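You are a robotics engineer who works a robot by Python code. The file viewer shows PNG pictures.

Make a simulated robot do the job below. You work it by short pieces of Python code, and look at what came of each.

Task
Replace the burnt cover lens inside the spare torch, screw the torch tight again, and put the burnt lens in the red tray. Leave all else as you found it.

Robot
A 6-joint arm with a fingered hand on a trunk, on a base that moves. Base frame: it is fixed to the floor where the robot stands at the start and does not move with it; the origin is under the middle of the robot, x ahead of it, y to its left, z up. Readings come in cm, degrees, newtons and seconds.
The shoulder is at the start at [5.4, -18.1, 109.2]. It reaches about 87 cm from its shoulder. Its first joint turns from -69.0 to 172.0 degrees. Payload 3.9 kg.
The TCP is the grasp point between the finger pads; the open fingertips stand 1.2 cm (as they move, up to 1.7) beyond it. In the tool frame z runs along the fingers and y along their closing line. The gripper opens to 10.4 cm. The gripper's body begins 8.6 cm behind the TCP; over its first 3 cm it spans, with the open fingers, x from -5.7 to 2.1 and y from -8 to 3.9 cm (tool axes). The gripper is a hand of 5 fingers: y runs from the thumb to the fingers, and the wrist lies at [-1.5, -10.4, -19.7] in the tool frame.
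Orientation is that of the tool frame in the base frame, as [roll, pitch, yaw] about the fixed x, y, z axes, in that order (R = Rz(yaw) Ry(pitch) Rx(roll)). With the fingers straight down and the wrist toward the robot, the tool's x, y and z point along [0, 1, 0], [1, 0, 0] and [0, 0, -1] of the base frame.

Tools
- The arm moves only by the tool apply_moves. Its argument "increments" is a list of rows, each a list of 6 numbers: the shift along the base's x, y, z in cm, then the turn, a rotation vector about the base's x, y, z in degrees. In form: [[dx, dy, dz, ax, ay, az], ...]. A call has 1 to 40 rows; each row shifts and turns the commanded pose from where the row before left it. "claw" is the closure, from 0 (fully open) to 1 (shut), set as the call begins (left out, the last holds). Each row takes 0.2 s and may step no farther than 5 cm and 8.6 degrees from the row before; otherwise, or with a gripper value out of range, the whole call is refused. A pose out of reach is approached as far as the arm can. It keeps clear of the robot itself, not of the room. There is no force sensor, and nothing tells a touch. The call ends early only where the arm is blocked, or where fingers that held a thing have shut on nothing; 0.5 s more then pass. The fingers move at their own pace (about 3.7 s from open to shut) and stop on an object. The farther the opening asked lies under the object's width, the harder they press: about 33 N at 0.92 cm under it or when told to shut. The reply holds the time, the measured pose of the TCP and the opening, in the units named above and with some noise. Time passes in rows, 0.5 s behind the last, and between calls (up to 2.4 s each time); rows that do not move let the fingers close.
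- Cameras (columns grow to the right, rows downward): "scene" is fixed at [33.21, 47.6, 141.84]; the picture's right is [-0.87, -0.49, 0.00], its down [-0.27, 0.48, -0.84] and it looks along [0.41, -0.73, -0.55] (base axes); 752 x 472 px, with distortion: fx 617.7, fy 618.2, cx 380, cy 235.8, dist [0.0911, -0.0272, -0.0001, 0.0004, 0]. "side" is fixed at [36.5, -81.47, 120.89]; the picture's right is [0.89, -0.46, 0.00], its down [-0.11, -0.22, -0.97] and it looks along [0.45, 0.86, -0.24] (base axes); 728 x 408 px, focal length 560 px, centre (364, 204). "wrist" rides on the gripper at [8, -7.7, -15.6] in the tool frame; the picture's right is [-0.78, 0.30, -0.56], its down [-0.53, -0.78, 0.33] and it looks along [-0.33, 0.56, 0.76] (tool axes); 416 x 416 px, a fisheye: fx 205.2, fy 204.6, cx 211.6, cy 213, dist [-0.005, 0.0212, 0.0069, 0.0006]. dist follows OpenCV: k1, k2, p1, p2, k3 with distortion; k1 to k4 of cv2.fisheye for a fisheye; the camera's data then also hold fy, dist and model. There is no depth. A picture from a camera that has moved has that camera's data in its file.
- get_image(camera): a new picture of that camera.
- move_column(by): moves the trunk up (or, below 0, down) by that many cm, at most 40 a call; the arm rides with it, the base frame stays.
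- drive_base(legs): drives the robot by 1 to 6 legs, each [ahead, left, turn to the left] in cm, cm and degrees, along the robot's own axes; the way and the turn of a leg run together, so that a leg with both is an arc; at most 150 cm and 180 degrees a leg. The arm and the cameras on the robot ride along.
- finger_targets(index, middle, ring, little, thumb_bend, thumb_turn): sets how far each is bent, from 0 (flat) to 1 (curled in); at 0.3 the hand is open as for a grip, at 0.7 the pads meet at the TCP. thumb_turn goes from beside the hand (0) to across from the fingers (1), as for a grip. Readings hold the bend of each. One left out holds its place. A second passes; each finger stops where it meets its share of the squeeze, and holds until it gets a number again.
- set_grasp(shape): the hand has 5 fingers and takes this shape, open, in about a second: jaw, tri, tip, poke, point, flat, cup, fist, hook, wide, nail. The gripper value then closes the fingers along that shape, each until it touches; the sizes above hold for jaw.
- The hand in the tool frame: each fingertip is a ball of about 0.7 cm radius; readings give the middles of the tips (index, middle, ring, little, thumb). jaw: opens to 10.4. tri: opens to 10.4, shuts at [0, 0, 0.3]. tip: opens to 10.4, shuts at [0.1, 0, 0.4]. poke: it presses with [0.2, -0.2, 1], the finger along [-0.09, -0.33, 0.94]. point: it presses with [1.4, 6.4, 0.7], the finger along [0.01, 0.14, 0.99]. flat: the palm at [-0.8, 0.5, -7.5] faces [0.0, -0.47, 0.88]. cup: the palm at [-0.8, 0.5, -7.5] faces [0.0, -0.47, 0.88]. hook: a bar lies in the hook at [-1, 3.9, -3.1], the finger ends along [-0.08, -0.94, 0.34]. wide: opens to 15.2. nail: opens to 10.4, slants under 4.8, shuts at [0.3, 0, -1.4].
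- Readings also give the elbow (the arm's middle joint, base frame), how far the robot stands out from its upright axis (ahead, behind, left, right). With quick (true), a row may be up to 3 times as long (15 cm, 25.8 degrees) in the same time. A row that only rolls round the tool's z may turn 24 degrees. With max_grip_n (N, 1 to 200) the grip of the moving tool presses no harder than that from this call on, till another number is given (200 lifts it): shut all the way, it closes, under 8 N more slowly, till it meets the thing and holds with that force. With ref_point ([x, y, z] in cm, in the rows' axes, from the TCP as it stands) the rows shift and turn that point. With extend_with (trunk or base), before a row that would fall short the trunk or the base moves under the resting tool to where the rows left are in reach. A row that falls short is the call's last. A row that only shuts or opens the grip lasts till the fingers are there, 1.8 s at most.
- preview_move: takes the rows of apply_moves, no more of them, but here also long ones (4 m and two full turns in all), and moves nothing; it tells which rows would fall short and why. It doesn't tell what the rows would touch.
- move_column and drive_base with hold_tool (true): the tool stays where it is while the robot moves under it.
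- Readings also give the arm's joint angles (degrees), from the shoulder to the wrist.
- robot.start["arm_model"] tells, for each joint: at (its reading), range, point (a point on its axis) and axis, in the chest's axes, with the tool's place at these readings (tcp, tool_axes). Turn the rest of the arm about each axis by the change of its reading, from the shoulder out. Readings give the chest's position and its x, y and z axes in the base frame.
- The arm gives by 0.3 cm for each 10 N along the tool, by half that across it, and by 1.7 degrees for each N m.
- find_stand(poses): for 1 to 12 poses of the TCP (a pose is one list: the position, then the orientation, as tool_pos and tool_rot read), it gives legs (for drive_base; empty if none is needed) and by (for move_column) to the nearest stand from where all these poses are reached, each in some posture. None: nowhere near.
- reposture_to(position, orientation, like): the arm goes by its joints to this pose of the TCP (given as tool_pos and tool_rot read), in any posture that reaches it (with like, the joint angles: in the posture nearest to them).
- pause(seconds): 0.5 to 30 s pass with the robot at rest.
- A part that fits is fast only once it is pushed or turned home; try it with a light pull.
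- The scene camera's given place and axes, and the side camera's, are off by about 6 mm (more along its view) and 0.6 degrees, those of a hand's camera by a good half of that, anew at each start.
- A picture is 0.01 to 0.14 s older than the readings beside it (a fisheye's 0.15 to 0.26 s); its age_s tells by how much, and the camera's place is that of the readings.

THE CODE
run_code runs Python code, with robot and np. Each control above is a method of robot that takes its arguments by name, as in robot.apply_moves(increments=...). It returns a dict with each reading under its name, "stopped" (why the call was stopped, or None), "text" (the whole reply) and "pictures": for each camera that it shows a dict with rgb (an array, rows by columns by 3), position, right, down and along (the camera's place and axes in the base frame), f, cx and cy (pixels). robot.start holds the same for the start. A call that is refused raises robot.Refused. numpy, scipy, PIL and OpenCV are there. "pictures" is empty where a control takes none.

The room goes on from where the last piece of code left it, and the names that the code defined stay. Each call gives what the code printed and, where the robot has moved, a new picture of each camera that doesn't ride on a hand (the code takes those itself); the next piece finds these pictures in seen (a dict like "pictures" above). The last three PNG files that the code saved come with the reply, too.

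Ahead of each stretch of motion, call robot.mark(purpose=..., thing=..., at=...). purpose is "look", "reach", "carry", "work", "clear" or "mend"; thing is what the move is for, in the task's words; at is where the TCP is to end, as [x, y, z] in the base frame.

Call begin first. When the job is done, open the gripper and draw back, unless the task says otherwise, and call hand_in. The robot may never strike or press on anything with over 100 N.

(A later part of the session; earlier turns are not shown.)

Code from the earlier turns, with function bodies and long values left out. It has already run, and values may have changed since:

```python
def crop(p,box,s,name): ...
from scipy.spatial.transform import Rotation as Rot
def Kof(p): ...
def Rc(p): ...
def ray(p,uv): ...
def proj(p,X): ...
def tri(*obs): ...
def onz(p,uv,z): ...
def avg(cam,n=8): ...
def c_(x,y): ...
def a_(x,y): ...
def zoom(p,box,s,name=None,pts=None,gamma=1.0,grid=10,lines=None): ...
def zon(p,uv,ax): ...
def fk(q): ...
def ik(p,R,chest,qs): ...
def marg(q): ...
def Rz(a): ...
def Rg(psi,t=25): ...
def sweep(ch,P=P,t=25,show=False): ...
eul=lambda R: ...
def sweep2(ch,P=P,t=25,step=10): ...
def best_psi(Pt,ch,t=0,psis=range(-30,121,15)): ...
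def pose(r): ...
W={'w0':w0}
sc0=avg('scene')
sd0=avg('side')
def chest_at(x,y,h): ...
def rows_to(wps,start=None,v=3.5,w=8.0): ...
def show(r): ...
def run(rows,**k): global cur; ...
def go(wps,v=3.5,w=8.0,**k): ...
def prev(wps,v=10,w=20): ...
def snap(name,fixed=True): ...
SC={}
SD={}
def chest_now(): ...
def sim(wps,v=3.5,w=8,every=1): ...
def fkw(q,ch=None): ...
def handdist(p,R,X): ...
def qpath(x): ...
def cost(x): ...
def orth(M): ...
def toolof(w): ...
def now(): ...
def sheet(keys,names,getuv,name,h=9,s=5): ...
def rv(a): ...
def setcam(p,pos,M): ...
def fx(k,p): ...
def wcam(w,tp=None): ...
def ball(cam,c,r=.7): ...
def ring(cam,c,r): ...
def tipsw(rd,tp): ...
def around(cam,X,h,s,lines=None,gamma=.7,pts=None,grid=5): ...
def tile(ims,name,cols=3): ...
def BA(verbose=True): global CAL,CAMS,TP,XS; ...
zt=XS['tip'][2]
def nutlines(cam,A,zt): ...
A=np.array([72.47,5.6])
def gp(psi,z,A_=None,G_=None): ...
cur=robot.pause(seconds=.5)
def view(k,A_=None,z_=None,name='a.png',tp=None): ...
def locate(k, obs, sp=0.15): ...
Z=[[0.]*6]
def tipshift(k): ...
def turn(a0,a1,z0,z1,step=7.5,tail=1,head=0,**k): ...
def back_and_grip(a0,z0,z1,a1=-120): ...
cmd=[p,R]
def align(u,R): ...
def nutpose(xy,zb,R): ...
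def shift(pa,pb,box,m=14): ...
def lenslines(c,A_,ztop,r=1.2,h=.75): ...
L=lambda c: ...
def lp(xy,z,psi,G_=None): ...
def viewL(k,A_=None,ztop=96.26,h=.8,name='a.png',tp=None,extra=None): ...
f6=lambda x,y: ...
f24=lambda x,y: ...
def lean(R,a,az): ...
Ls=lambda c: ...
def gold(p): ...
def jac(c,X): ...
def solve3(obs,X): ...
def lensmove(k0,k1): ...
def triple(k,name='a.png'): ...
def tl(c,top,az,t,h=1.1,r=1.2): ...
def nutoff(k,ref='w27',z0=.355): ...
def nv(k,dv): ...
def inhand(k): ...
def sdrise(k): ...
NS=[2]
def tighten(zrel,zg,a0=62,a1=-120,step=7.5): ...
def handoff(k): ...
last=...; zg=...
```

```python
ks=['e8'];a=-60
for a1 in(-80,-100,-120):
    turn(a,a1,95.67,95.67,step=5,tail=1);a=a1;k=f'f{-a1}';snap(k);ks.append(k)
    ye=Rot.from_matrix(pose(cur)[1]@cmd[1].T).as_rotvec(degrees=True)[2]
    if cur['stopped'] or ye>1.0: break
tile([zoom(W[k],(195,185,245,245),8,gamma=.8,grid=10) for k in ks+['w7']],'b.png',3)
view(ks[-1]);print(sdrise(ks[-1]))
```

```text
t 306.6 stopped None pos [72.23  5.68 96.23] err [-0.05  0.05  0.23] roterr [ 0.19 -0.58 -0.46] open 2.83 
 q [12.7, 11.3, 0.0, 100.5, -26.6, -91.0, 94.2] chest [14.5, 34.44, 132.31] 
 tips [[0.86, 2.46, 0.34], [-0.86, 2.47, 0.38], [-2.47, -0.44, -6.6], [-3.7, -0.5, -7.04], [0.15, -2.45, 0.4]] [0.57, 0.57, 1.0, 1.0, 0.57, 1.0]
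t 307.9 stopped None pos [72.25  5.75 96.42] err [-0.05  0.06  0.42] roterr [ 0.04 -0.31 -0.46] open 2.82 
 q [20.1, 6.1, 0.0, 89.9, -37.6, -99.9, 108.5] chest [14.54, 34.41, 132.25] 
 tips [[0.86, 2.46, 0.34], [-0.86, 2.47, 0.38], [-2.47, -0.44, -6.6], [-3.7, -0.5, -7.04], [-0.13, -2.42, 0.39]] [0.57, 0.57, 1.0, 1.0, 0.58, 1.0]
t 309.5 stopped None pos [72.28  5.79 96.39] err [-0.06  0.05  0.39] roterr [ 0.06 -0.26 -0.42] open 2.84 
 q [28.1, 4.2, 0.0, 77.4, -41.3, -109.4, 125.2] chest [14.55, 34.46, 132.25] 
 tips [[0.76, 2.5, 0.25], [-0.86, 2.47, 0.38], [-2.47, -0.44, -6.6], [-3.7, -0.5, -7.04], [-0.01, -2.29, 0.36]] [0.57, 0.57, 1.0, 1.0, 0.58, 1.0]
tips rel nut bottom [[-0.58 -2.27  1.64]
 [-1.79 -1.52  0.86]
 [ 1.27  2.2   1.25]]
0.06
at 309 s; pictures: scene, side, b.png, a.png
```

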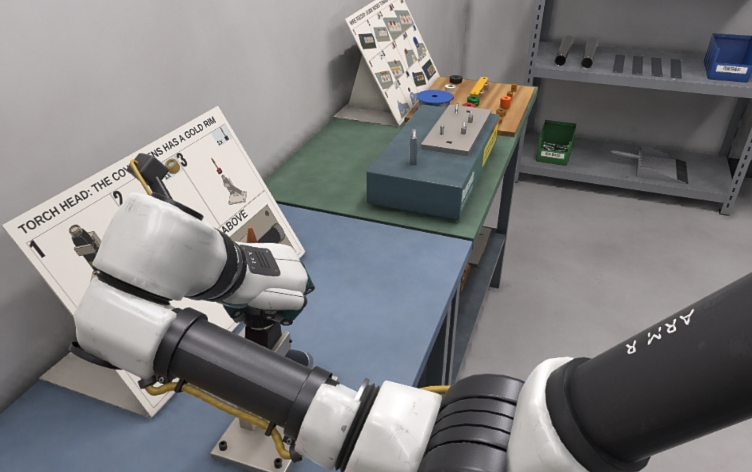

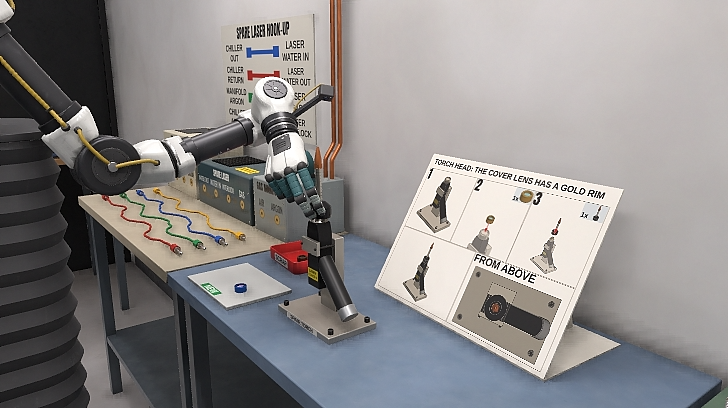

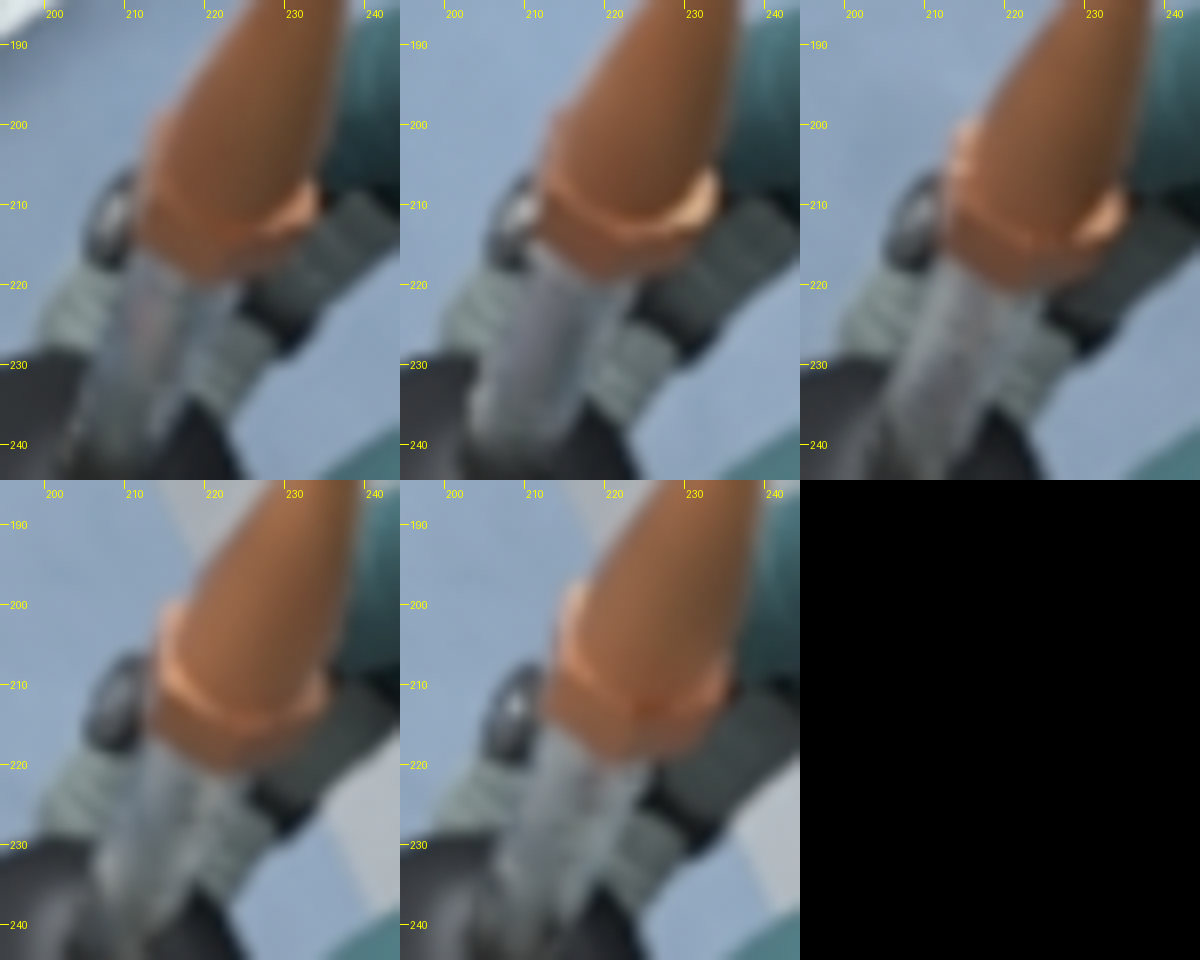

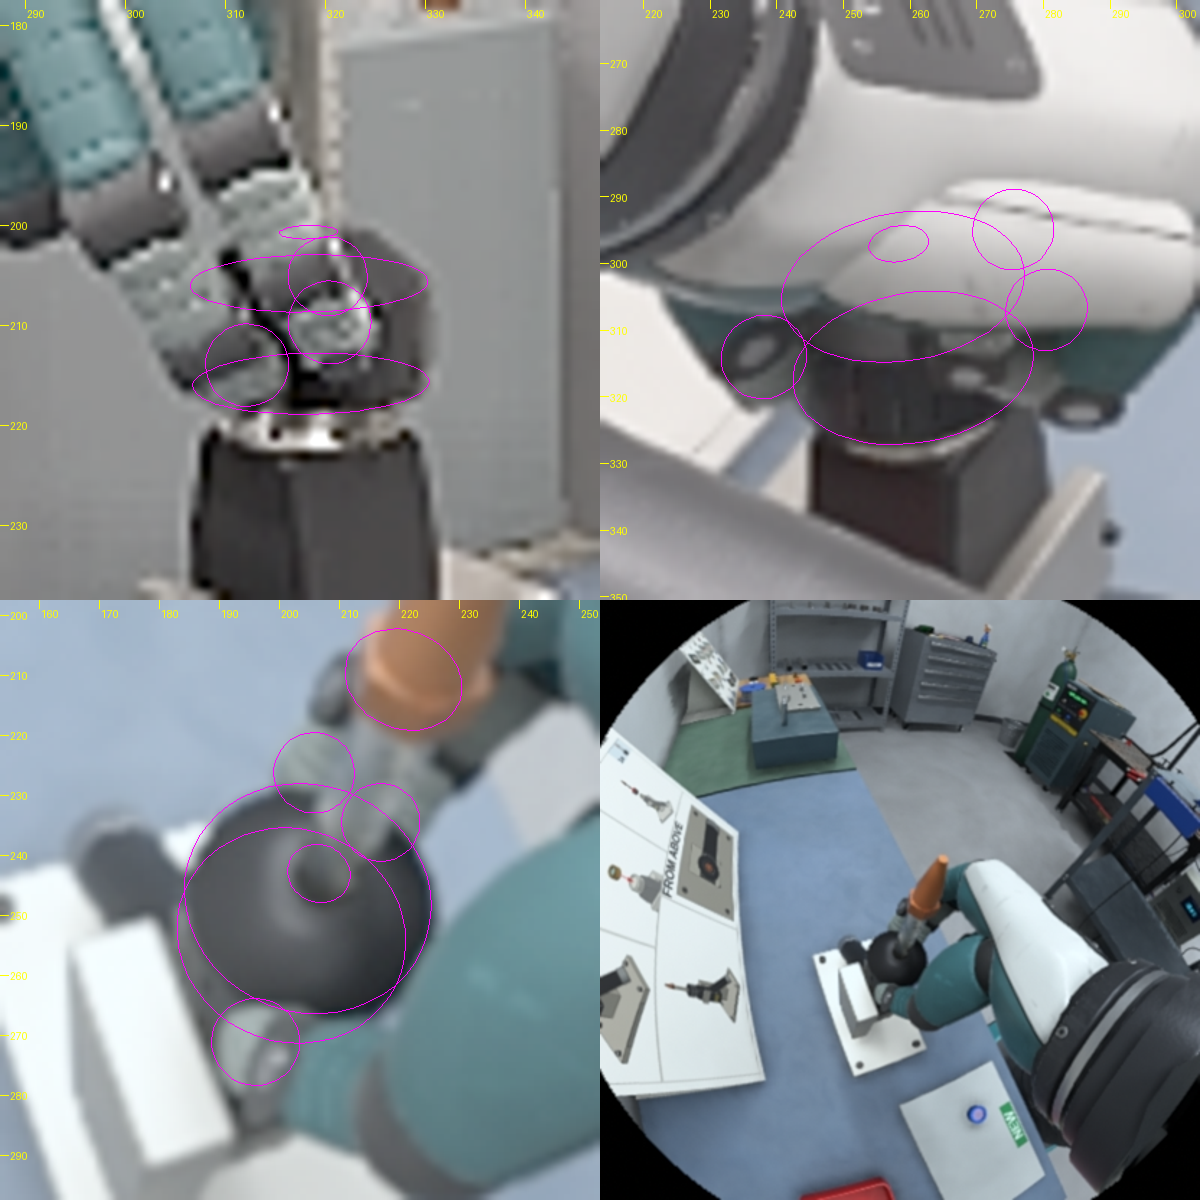

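```python
back_and_grip(-120,95.67,95.55,-55)
robot.mark(purpose='work',thing='nozzle nut of the spare torch (screw tight)',at=[72.3,5.65,96.1])
run(Z*4,claw=1.0);snap('g9');handoff('g9')
ks=['g9'];a=-55
for a1 in(-67,-79):
    turn(a,a1,95.55,95.55,step=4,tail=1);a=a1;k=f'h{-a1}';snap(k);ks.append(k)
    ye=Rot.from_matrix(pose(cur)[1]@cmd[1].T).as_rotvec(degrees=True)[2]
    if cur['stopped'] or ye>1.5: break
tile([zoom(W[k],(195,185,245,245),8,gamma=.8,grid=10) for k in ks],'b.png',3)
view(ks[-1])
```

```text
t 311.2 stopped None pos [72.26  5.79 96.26] err [-0.08  0.05  0.26] roterr [ 0.05  0.09 -0.5 ] open 6.13 
 q [28.2, 4.2, 0.0, 77.3, -41.3, -109.6, 125.0] chest [14.48, 34.39, 132.15] 
 tips [[0.77, 3.74, 0.36], [-0.92, 3.74, 0.39], [-2.51, -0.74, -5.54], [-3.74, -0.83, -6.25], [0.01, -3.93, 0.3]] [0.46, 0.46, 0.95, 0.97, 0.47, 0.99]
t 314.1 stopped None pos [72.16  5.51 96.16] err [-0.13 -0.03  0.28] roterr [ 0.26 -0.06 -0.52] open 6.13 
 q [5.0, 23.0, 0.0, 108.5, -5.5, -80.3, 79.7] chest [14.39, 34.14, 132.22] 
 tips [[0.77, 3.74, 0.36], [-0.92, 3.74, 0.39], [-2.51, -0.74, -5.54], [-3.74, -0.83, -6.25], [0.01, -3.93, 0.3]] [0.46, 0.46, 0.95, 0.96, 0.47, 0.99]
t 316.3 stopped None pos [72.13  5.49 96.13] err [-0.16 -0.05  0.25] roterr [ 0.21  0.02 -0.62] open 2.91 
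 q [5.1, 23.1, 0.0, 108.5, -5.3, -80.4, 79.8] chest [14.37, 34.18, 132.22] 
 tips [[0.91, 2.36, 0.42], [-0.88, 2.27, 0.36], [-2.48, -0.71, -6.31], [-3.58, -0.75, -6.83], [0.07, -2.48, 0.29]] [0.57, 0.58, 1.0, 1.0, 0.56, 1.0]
g9 [-3.   1.2] [-2.5  0.9] hand off mm [-0.67 -2.06  0.81]
t 317.6 stopped None pos [72.11  5.58 96.32] err [-0.17 -0.    0.44] roterr [ 0.21  0.2  -0.48] open 2.89 
 q [8.9, 16.6, 0.0, 105.1, -16.3, -86.0, 85.9] chest [14.28, 34.41, 132.3] 
 tips [[0.91, 2.36, 0.42], [-0.88, 2.27, 0.36], [-2.5, -0.4, -6.59], [-3.65, -0.46, -7.01], [-0.05, -2.53, 0.29]] [0.57, 0.58, 1.0, 1.0, 0.58, 1.0]
t 319.0 stopped None pos [72.26  5.59 96.33] err [-0.02 -0.03  0.45] roterr [ 0.22 -0.16 -0.32] open 2.9 
 q [12.5, 11.7, 0.0, 100.6, -25.8, -90.6, 93.3] chest [14.29, 34.4, 132.3] 
 tips [[0.91, 2.36, 0.42], [-0.88, 2.27, 0.36], [-2.5, -0.4, -6.59], [-3.65, -0.46, -7.01], [-0.14, -2.59, 0.16]] [0.57, 0.58, 1.0, 1.0, 0.58, 1.0]
tips rel nut bottom [[ 1.26 -2.04  1.4 ]
 [-0.39 -2.25  0.72]
 [-0.7   2.63  1.23]]
at 319 s; pictures: scene, side, b.png, a.png
```

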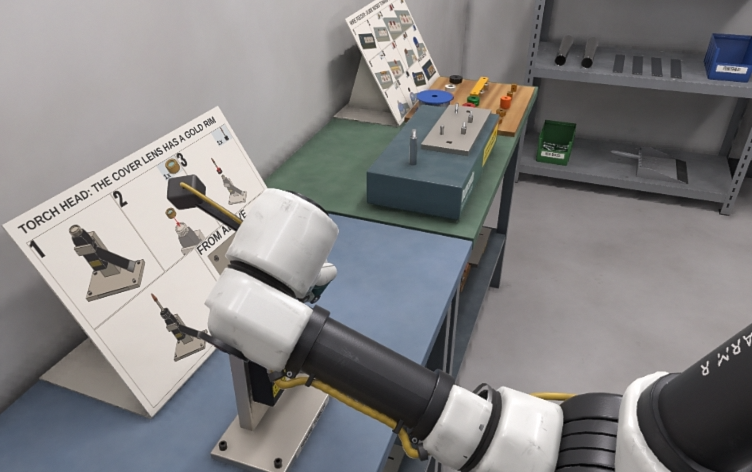

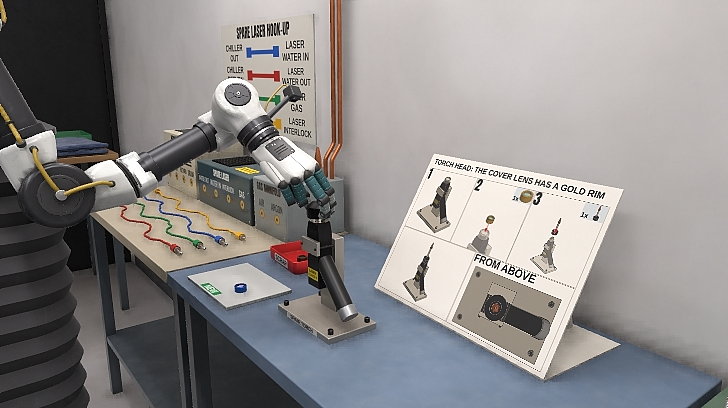

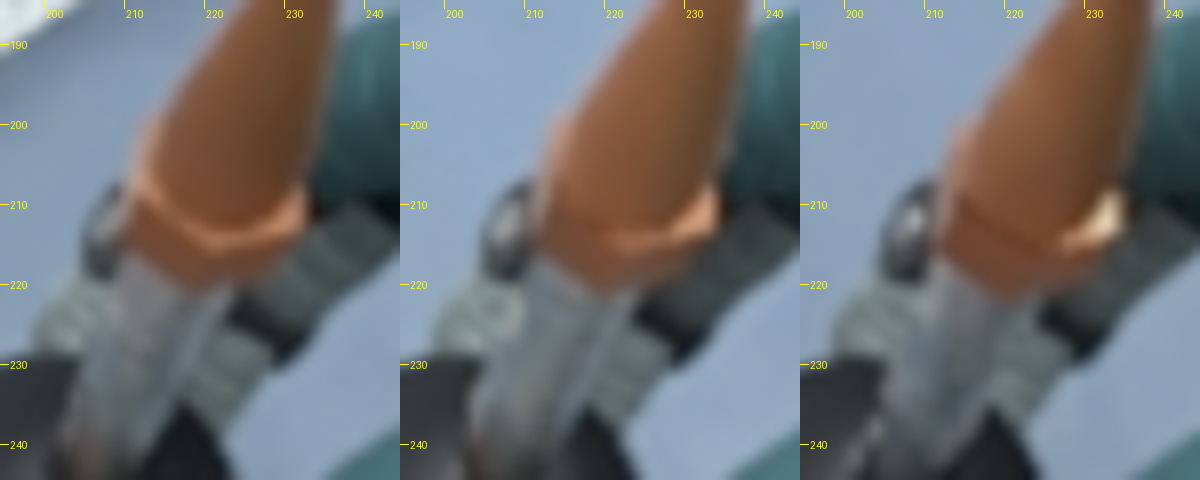

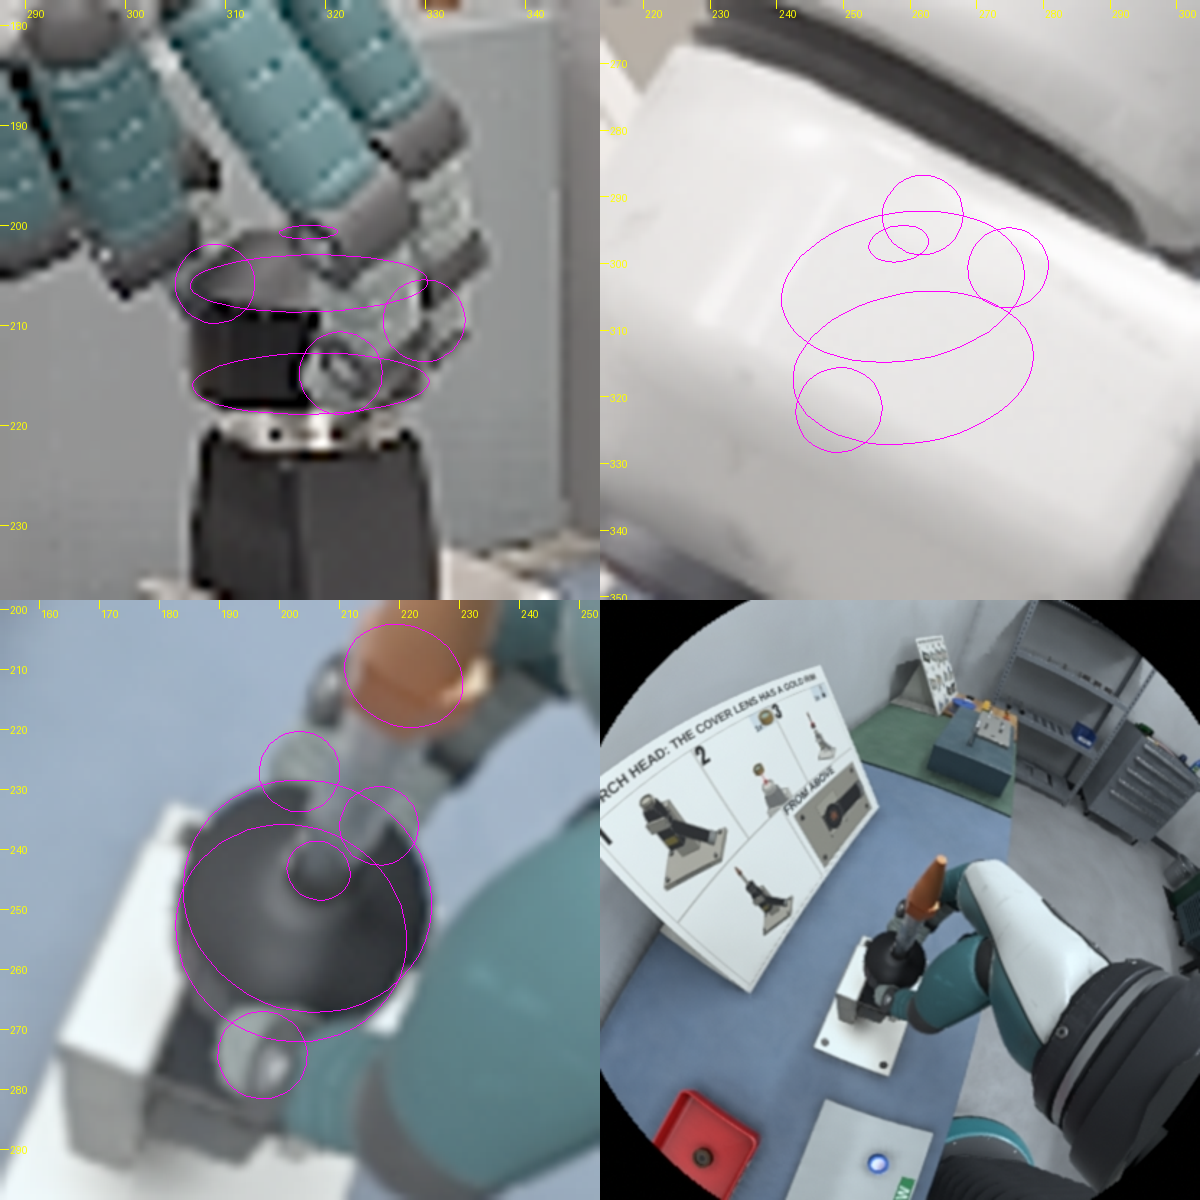

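```python
ks=[ks[-1]]
for a1 in(-93,-107,-120):
    turn(a,a1,95.55,95.55,step=4,tail=1);a=a1;k=f'h{-a1}';snap(k);ks.append(k)
    ye=Rot.from_matrix(pose(cur)[1]@cmd[1].T).as_rotvec(degrees=True)[2]
    if cur['stopped'] or ye>1.2: break
tile([zoom(W[k],(195,185,245,245),8,gamma=.8,grid=10) for k in ks+['f120','w7']],'b.png',3)
view(ks[-1]);print(sdrise(ks[-1]))
```

```text
t 320.5 stopped None pos [72.29  5.66 96.31] err [-0.   -0.01  0.43] roterr [ 0.37  0.08 -0.04] open 2.83 
 q [17.5, 7.7, 0.0, 93.8, -34.0, -96.8, 102.8] chest [14.29, 34.43, 132.3] 
 tips [[1.04, 2.32, 0.45], [-0.88, 2.27, 0.36], [-2.5, -0.4, -6.59], [-3.65, -0.46, -7.01], [-0.14, -2.59, 0.16]] [0.57, 0.58, 1.0, 1.0, 0.58, 1.0]
t 321.8 stopped None pos [72.22  5.75 96.17] err [-0.09  0.04  0.29] roterr [0.32 0.11 0.22] open 2.87 
 q [22.7, 5.4, 0.0, 85.9, -39.0, -103.2, 113.4] chest [14.32, 34.4, 132.24] 
 tips [[1.04, 2.32, 0.45], [-0.67, 2.28, 0.46], [-2.5, -0.4, -6.59], [-3.65, -0.46, -7.01], [-0.14, -2.59, 0.16]] [0.57, 0.57, 1.0, 1.0, 0.58, 1.0]
t 323.0 stopped None pos [72.25  5.79 96.18] err [-0.09  0.05  0.3 ] roterr [ 0.03 -0.13  0.34] open 2.87 
 q [27.8, 4.2, 0.0, 77.7, -41.4, -109.1, 124.5] chest [14.36, 34.36, 132.24] 
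 tips [[1.04, 2.32, 0.45], [-0.67, 2.28, 0.46], [-2.5, -0.4, -6.59], [-3.65, -0.46, -7.01], [-0.14, -2.59, 0.16]] [0.57, 0.57, 1.0, 1.0, 0.58, 1.0]
tips rel nut bottom [[-0.24 -2.43  1.54]
 [-1.57 -1.63  0.83]
 [ 1.15  2.43  1.33]]
-0.28
at 323 s; pictures: scene, side, b.png, a.png
```

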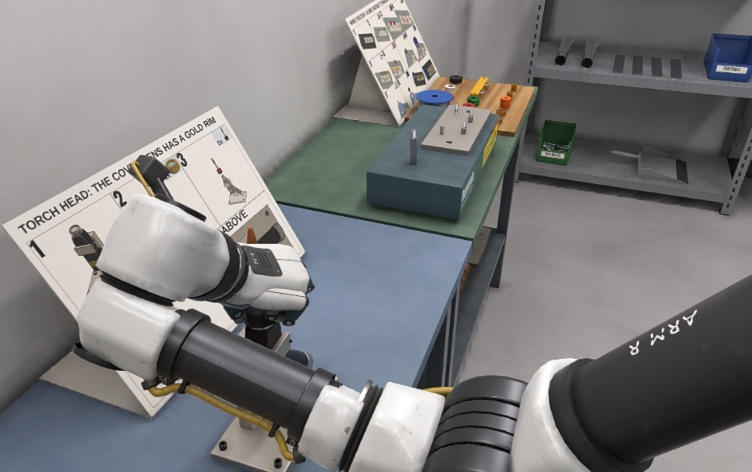

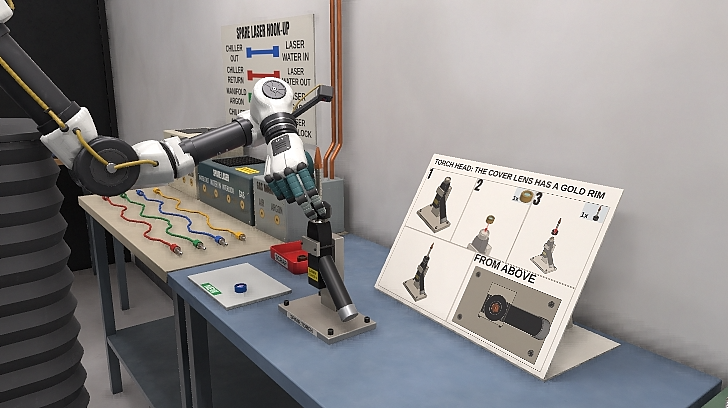

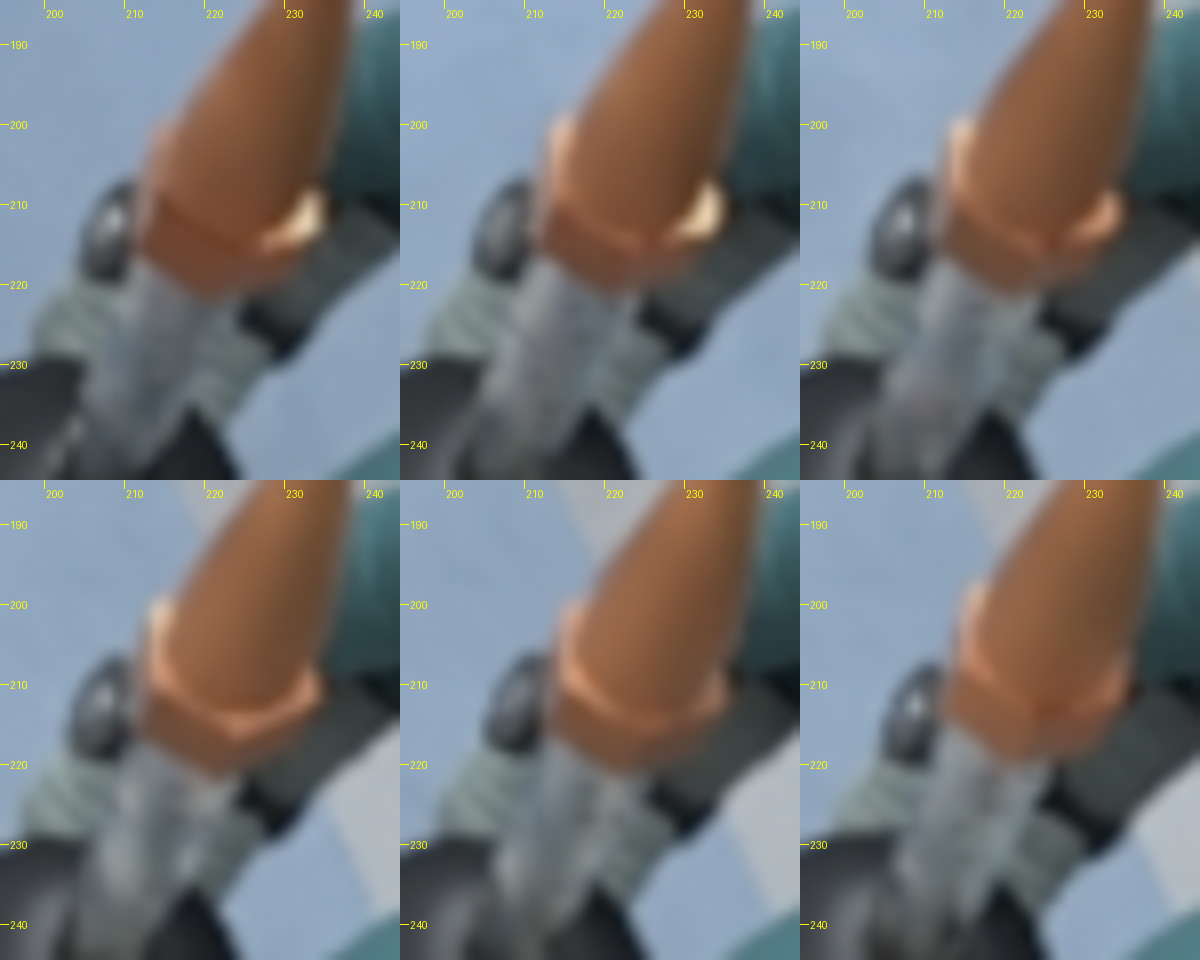

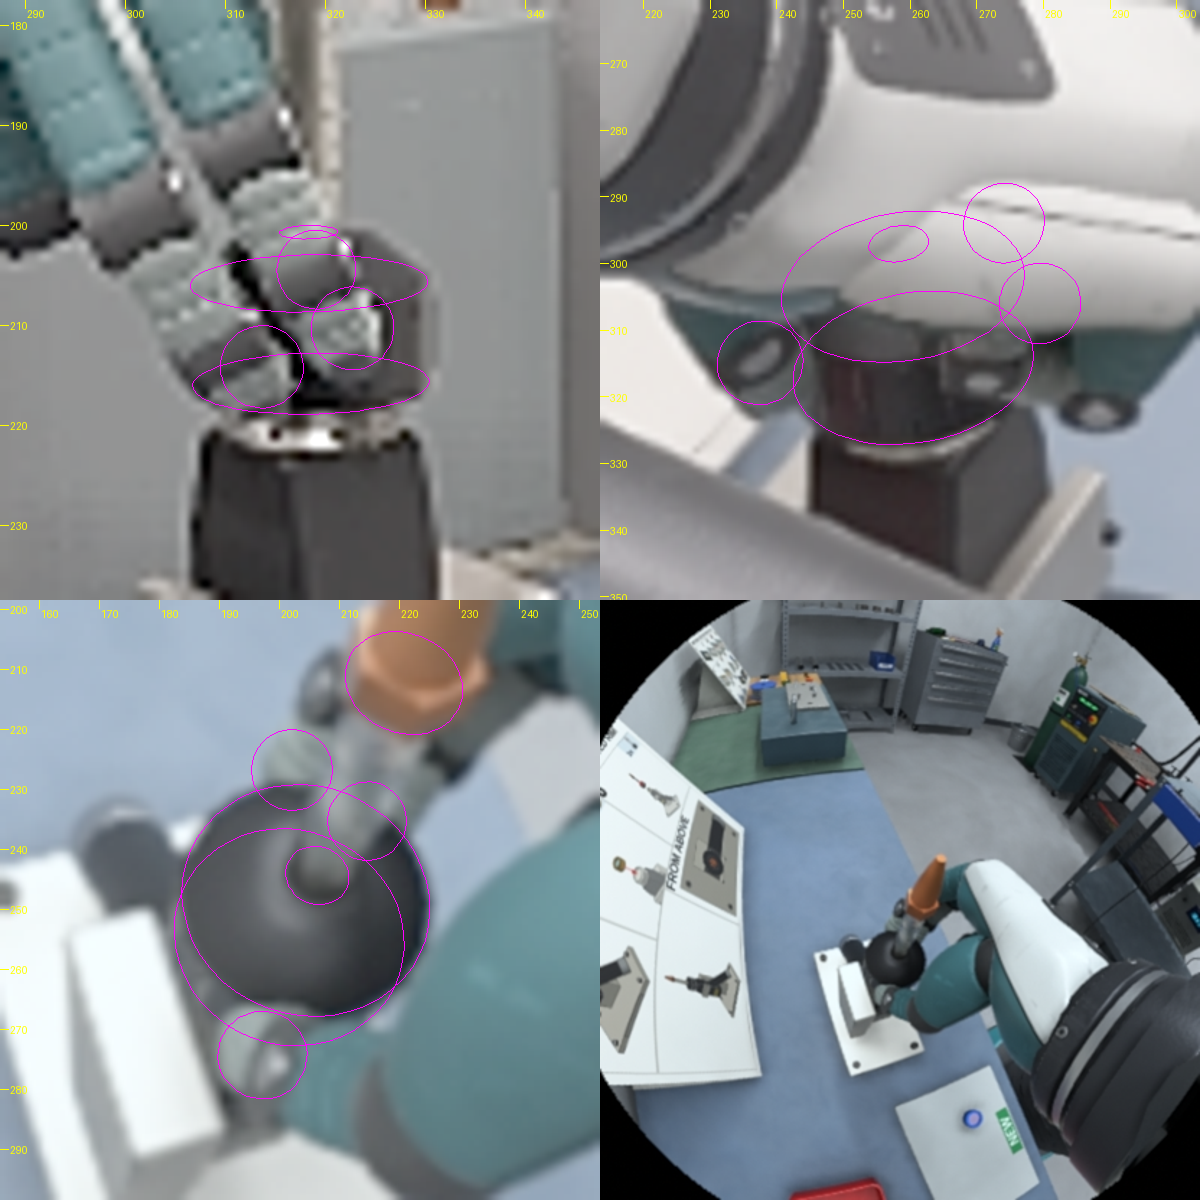

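```python
cmd[0]=cmd[0]+np.array([-.07,-.08,0])
back_and_grip(-120,95.55,95.5,-55)
robot.mark(purpose='work',thing='nozzle nut of the spare torch (screw tight)',at=[72.3,5.65,96.1])
run(Z*5,claw=1.0);snap('g10');handoff('g10')
ks=['g10'];a=-55;y0=Rot.from_matrix(pose(cur)[1]@cmd[1].T).as_rotvec(degrees=True)[2]
for a1 in(-67,-79):
    turn(a,a1,95.5,95.5,step=4,tail=1);a=a1;k=f'i{-a1}';snap(k);ks.append(k)
    ye=Rot.from_matrix(pose(cur)[1]@cmd[1].T).as_rotvec(degrees=True)[2]-y0;print('lag',ye)
    if cur['stopped'] or ye>2: break
tile([zoom(W[k],(195,185,245,245),8,gamma=.8,grid=10) for k in ks],'b.png',3)
view(ks[-1])
```

```text
t 324.9 stopped None pos [72.33  5.89 96.26] err [-0.01  0.15  0.38] roterr [-0.18 -0.13 -0.54] open 6.19 
 q [28.3, 4.0, 0.0, 77.0, -41.6, -109.5, 125.3] chest [14.44, 34.28, 132.21] 
 tips [[0.89, 3.74, 0.39], [-0.84, 3.8, 0.34], [-2.51, -0.66, -5.64], [-3.71, -0.86, -6.23], [0.03, -4.03, 0.27]] [0.46, 0.46, 0.95, 0.96, 0.47, 0.99]
t 327.8 stopped None pos [72.27  5.61 96.27] err [-0.02  0.07  0.44] roterr [ 0.32 -0.14 -0.42] open 6.18 
 q [5.1, 23.0, 0.0, 108.5, -5.4, -80.2, 79.6] chest [14.34, 34.17, 132.27] 
 tips [[0.89, 3.74, 0.39], [-0.84, 3.8, 0.34], [-2.51, -0.66, -5.64], [-3.71, -0.86, -6.23], [0.03, -4.03, 0.27]] [0.46, 0.46, 0.95, 0.96, 0.47, 0.99]
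Traceback (most recent call last):
  File "code84", line 3, in <module>
    back_and_grip(-120,95.55,95.5,-55)
    ~~~~~~~~~~~~~^^^^^^^^^^^^^^^^^^^^^
  File "code36", line 7, in back_and_grip
    assert cur['stopped'] is None and np.linalg.norm(pose(cur)[0]-cmd[0])<.4
           ^^^^^^^^^^^^^^^^^^^^^^^^^^^^^^^^^^^^^^^^^^^^^^^^^^^^^^^^^^^^^^^^^
AssertionError
at 328 s; pictures: scene, side
```

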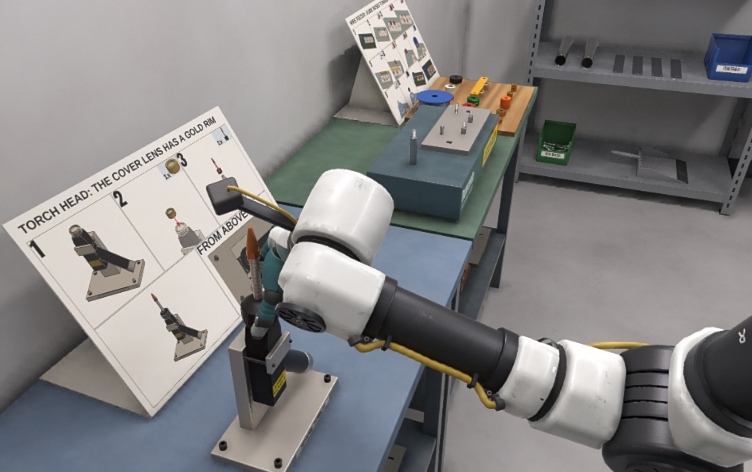

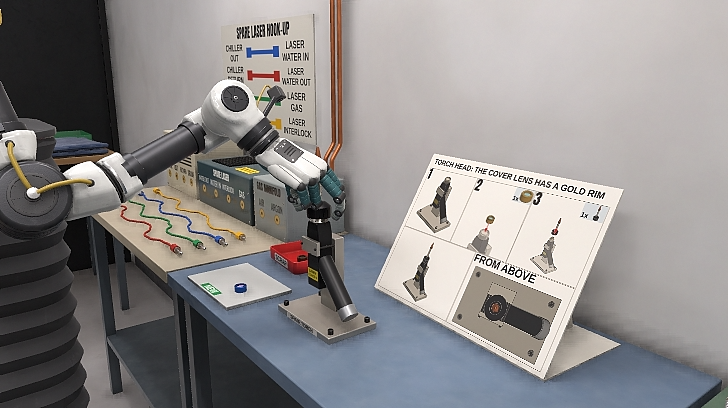

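```python
cmd[0]=cmd[0]+np.array([0,0,.4])
robot.mark(purpose='work',thing='nozzle nut of the spare torch (screw tight)',at=[72.3,5.65,96.1])
run(rows_to([gp(-55,95.76)])+Z*4,claw=1.0);snap('g10');handoff('g10')
ks=['g10'];a=-55;y0=Rot.from_matrix(pose(cur)[1]@cmd[1].T).as_rotvec(degrees=True)[2]
for a1 in(-67,-79):
    turn(a,a1,95.76,95.76,step=4,tail=1);a=a1;k=f'i{-a1}';snap(k);ks.append(k)
    ye=Rot.from_matrix(pose(cur)[1]@cmd[1].T).as_rotvec(degrees=True)[2]-y0;print('lag',ye)
    if cur['stopped'] or ye>2: break
tile([zoom(W[k],(195,185,245,245),8,gamma=.8,grid=10) for k in ks],'b.png',3)
view(ks[-1])
```

```text
t 329.4 stopped None pos [72.3   5.58 95.94] err [ 0.01  0.04 -0.15] roterr [ 0.32 -0.14 -0.42] open 3.19 
 q [5.0, 22.8, 0.0, 108.2, -5.5, -79.8, 79.6] chest [14.37, 34.2, 132.27] 
 tips [[0.94, 2.33, 0.4], [-1.07, 2.31, 0.29], [-2.5, -0.75, -5.9], [-3.64, -0.83, -6.48], [-0.02, -2.5, 0.26]] [0.57, 0.58, 0.97, 0.98, 0.56, 1.0]
g10 [-0.6  0.4] [-0.9  1.8] hand off mm [ 0.54 -1.3  -0.42]
t 330.9 stopped None pos [72.31  5.77 96.  ] err [ 0.03  0.19 -0.09] roterr [0.29 0.02 0.22] open 2.76 
 q [8.6, 16.8, 0.0, 105.0, -15.7, -85.2, 85.7] chest [14.4, 34.21, 132.1] 
 tips [[1.06, 2.34, 0.41], [-0.92, 2.28, 0.44], [-2.53, -0.33, -6.51], [-3.64, -0.54, -6.99], [-0.38, -2.43, 0.22]] [0.57, 0.57, 1.0, 1.0, 0.58, 1.0]
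lag 0.6404328726038382
t 332.1 stopped None pos [72.34  5.81 96.02] err [ 0.06  0.19 -0.07] roterr [ 0.04 -0.2   0.7 ] open 2.77 
 q [12.3, 11.9, 0.0, 100.7, -25.3, -89.9, 92.8] chest [14.41, 34.45, 132.3] 
 tips [[0.98, 2.31, 0.48], [-0.91, 2.35, 0.32], [-2.53, -0.33, -6.51], [-3.64, -0.54, -6.99], [-0.51, -2.38, 0.11]] [0.57, 0.57, 1.0, 1.0, 0.58, 1.0]
lag 1.118172250140696
tips rel nut bottom [[ 1.43 -1.79  1.33]
 [-0.32 -2.18  0.71]
 [-1.    2.5   1.08]]
at 332 s; pictures: scene, side, b.png, a.png
```

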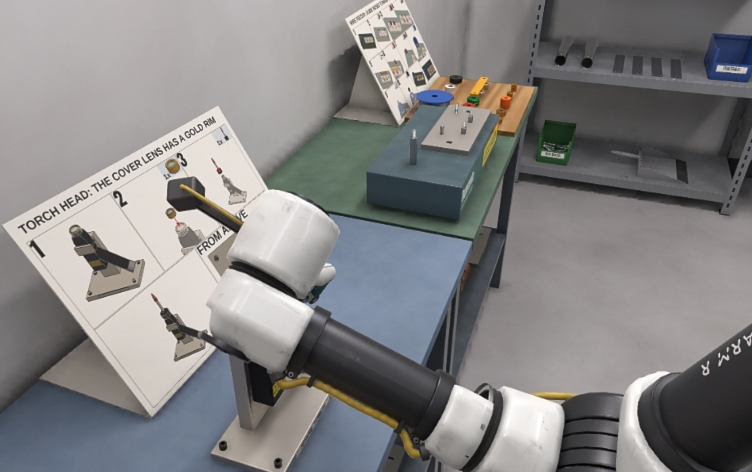

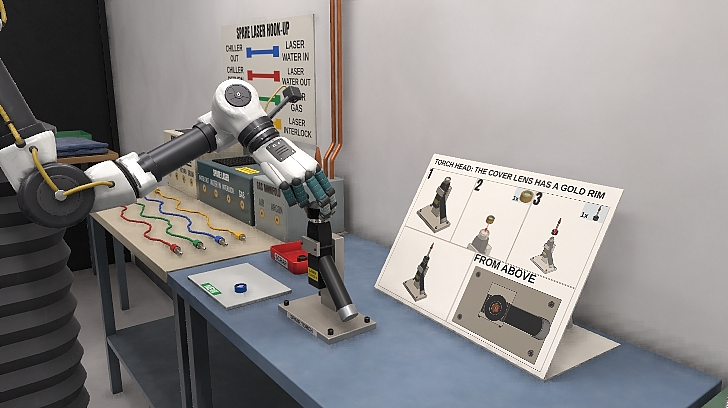

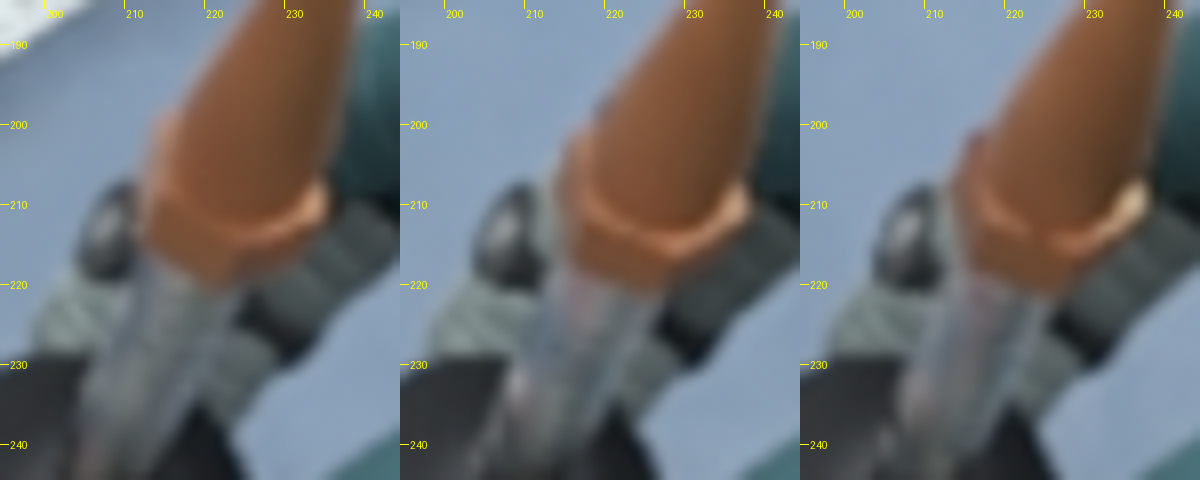

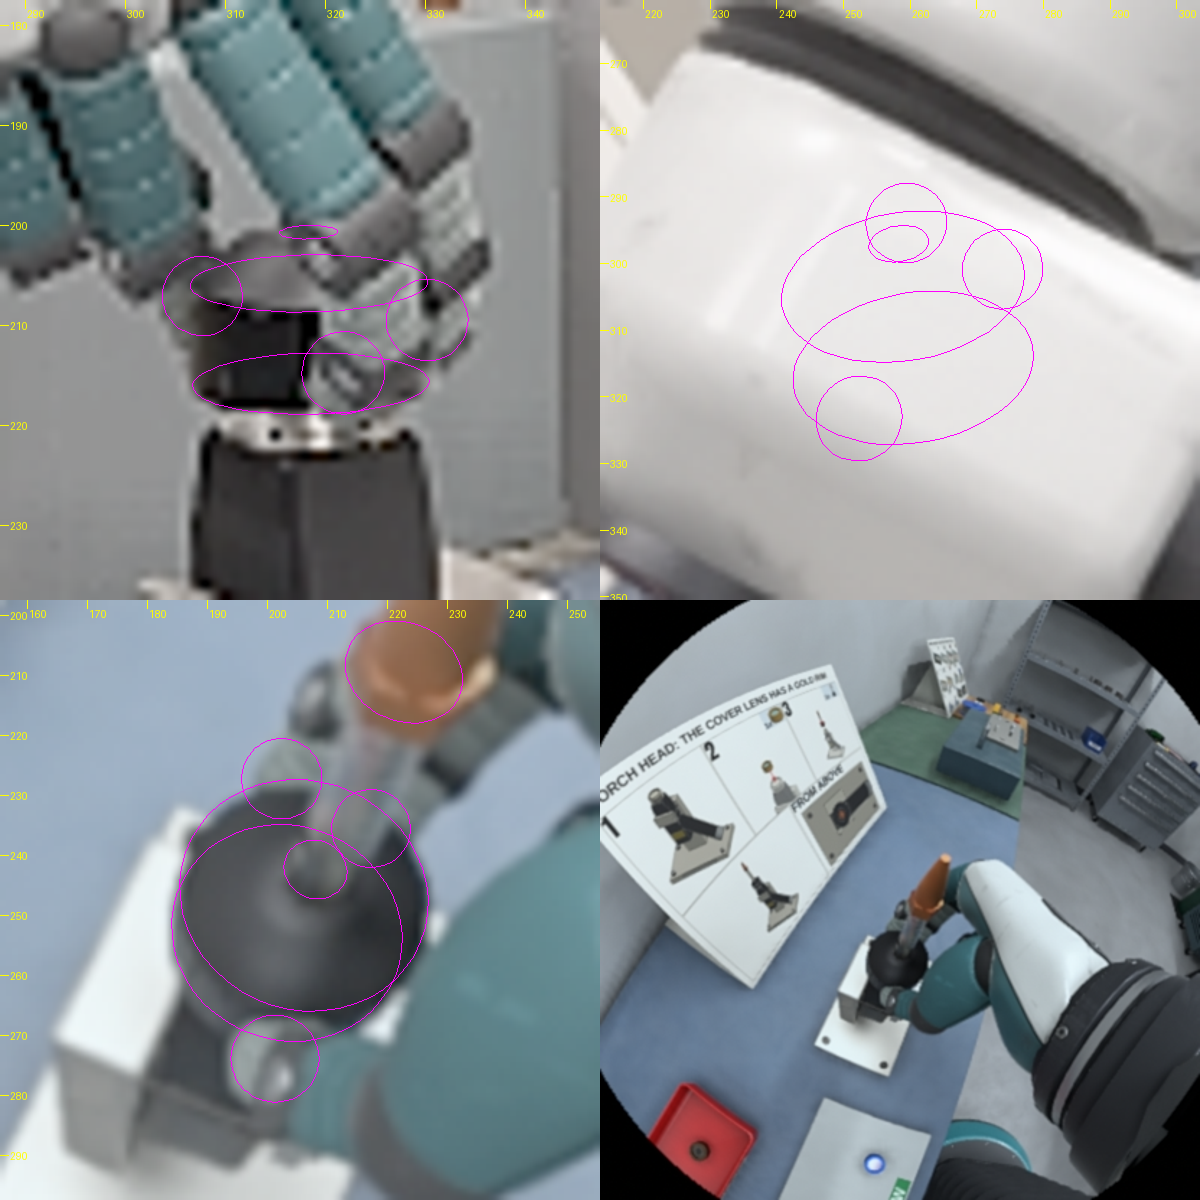

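```python
robot.mark(purpose='clear',thing='spare torch',at=[61,4.5,103])
wps=[(cmd[0]+np.array([-3.5,-.6,2.5]),Rg(-79,25)),(np.array([61,4.5,103.]),Rg(-76,27))]
pv=robot.preview_move(increments=rows_to(wps,v=2.5))['text'];print(pv)
run(Z*2,claw=.25)
if pv.startswith('every') and cur['opening']>6:
    run(rows_to(wps,v=2.5)+Z,claw=0.0)
    snap('end')
    print('rise mm',sdrise('end'));tipshift('end')
    print(shift(sc0,SC['end'],(240,285,278,324),3),shift(sd0,SD['end'],(304,196,333,217),3))
    print('stand',shift(sd0,SD['end'],(275,225,380,345),3),'card',shift(sd0,SD['end'],(420,150,625,380),3),'blue',shift(sd0,SD['end'],(225,280,292,310),3),'tray',shift(sd0,SD['end'],(268,250,296,276),3))
    tile([zoom(p,(235,220,283,340),8,gamma=.8) for p in(sc0,SC['end'])],'a.png')
    tile([zoom(p,(295,140,343,230),10,gamma=.8) for p in(sd0,SD['end'])],'b.png')
    crop(W['end'],(0,0,416,416),2.4,'c.png')
```

```text
every row is in reach
fingertips at the last pose, as now bent (base frame): [[62.5, 2.6, 103.0], [61.0, 2.1, 102.2], [55.9, 3.8, 107.6], [54.6, 3.5, 107.5], [60.1, 6.8, 102.5]]
t 333.7 stopped None pos [72.34  5.77 95.95] err [ 0.06  0.15 -0.14] roterr [-0.03 -0.31 -0.44] open 7.82 
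 q [12.6, 11.3, 0.0, 100.0, -26.5, -90.0, 93.5] chest [14.32, 34.31, 132.17] 
 tips [[0.76, 4.6, 0.41], [-0.88, 4.61, 0.36], [-2.5, -0.83, -5.63], [-3.72, -0.78, -6.16], [0.06, -4.7, 0.26]] [0.4, 0.4, 0.96, 0.96, 0.4, 0.99]
t 335.6 stopped None pos [ 61.16   4.55 102.88] err [ 0.16  0.05 -0.12] roterr [ 0.39 -0.11 -0.22] open 9.64 
 q [-4.5, 21.5, 0.0, 132.6, -17.9, -104.2, 95.4] chest [14.35, 34.09, 132.2] 
 tips [[0.76, 5.49, 0.42], [-0.92, 5.85, 0.38], [-2.5, -0.83, -5.63], [-3.72, -0.78, -6.16], [0.04, -6.0, 0.07]] [0.32, 0.3, 0.95, 0.96, 0.35, 0.97]
rise mm -0.34
end sd shift px [0. 0.] diff 0.0 rise -0.0
end sc shift px [0.1 0.1] diff 0.0 rise -0.013
(array([0., 0.]), 0.9935036897659302) (array([-0.1,  0. ]), 0.9721788763999939)
stand (array([0., 0.]), 0.9844139218330383) card (array([0., 0.]), 0.9992641806602478) blue (array([0., 0.]), 0.9918202757835388) tray (array([0., 0.]), 0.9859652519226074)
at 340 s; pictures: scene, side, a.png, b.png, c.png
```

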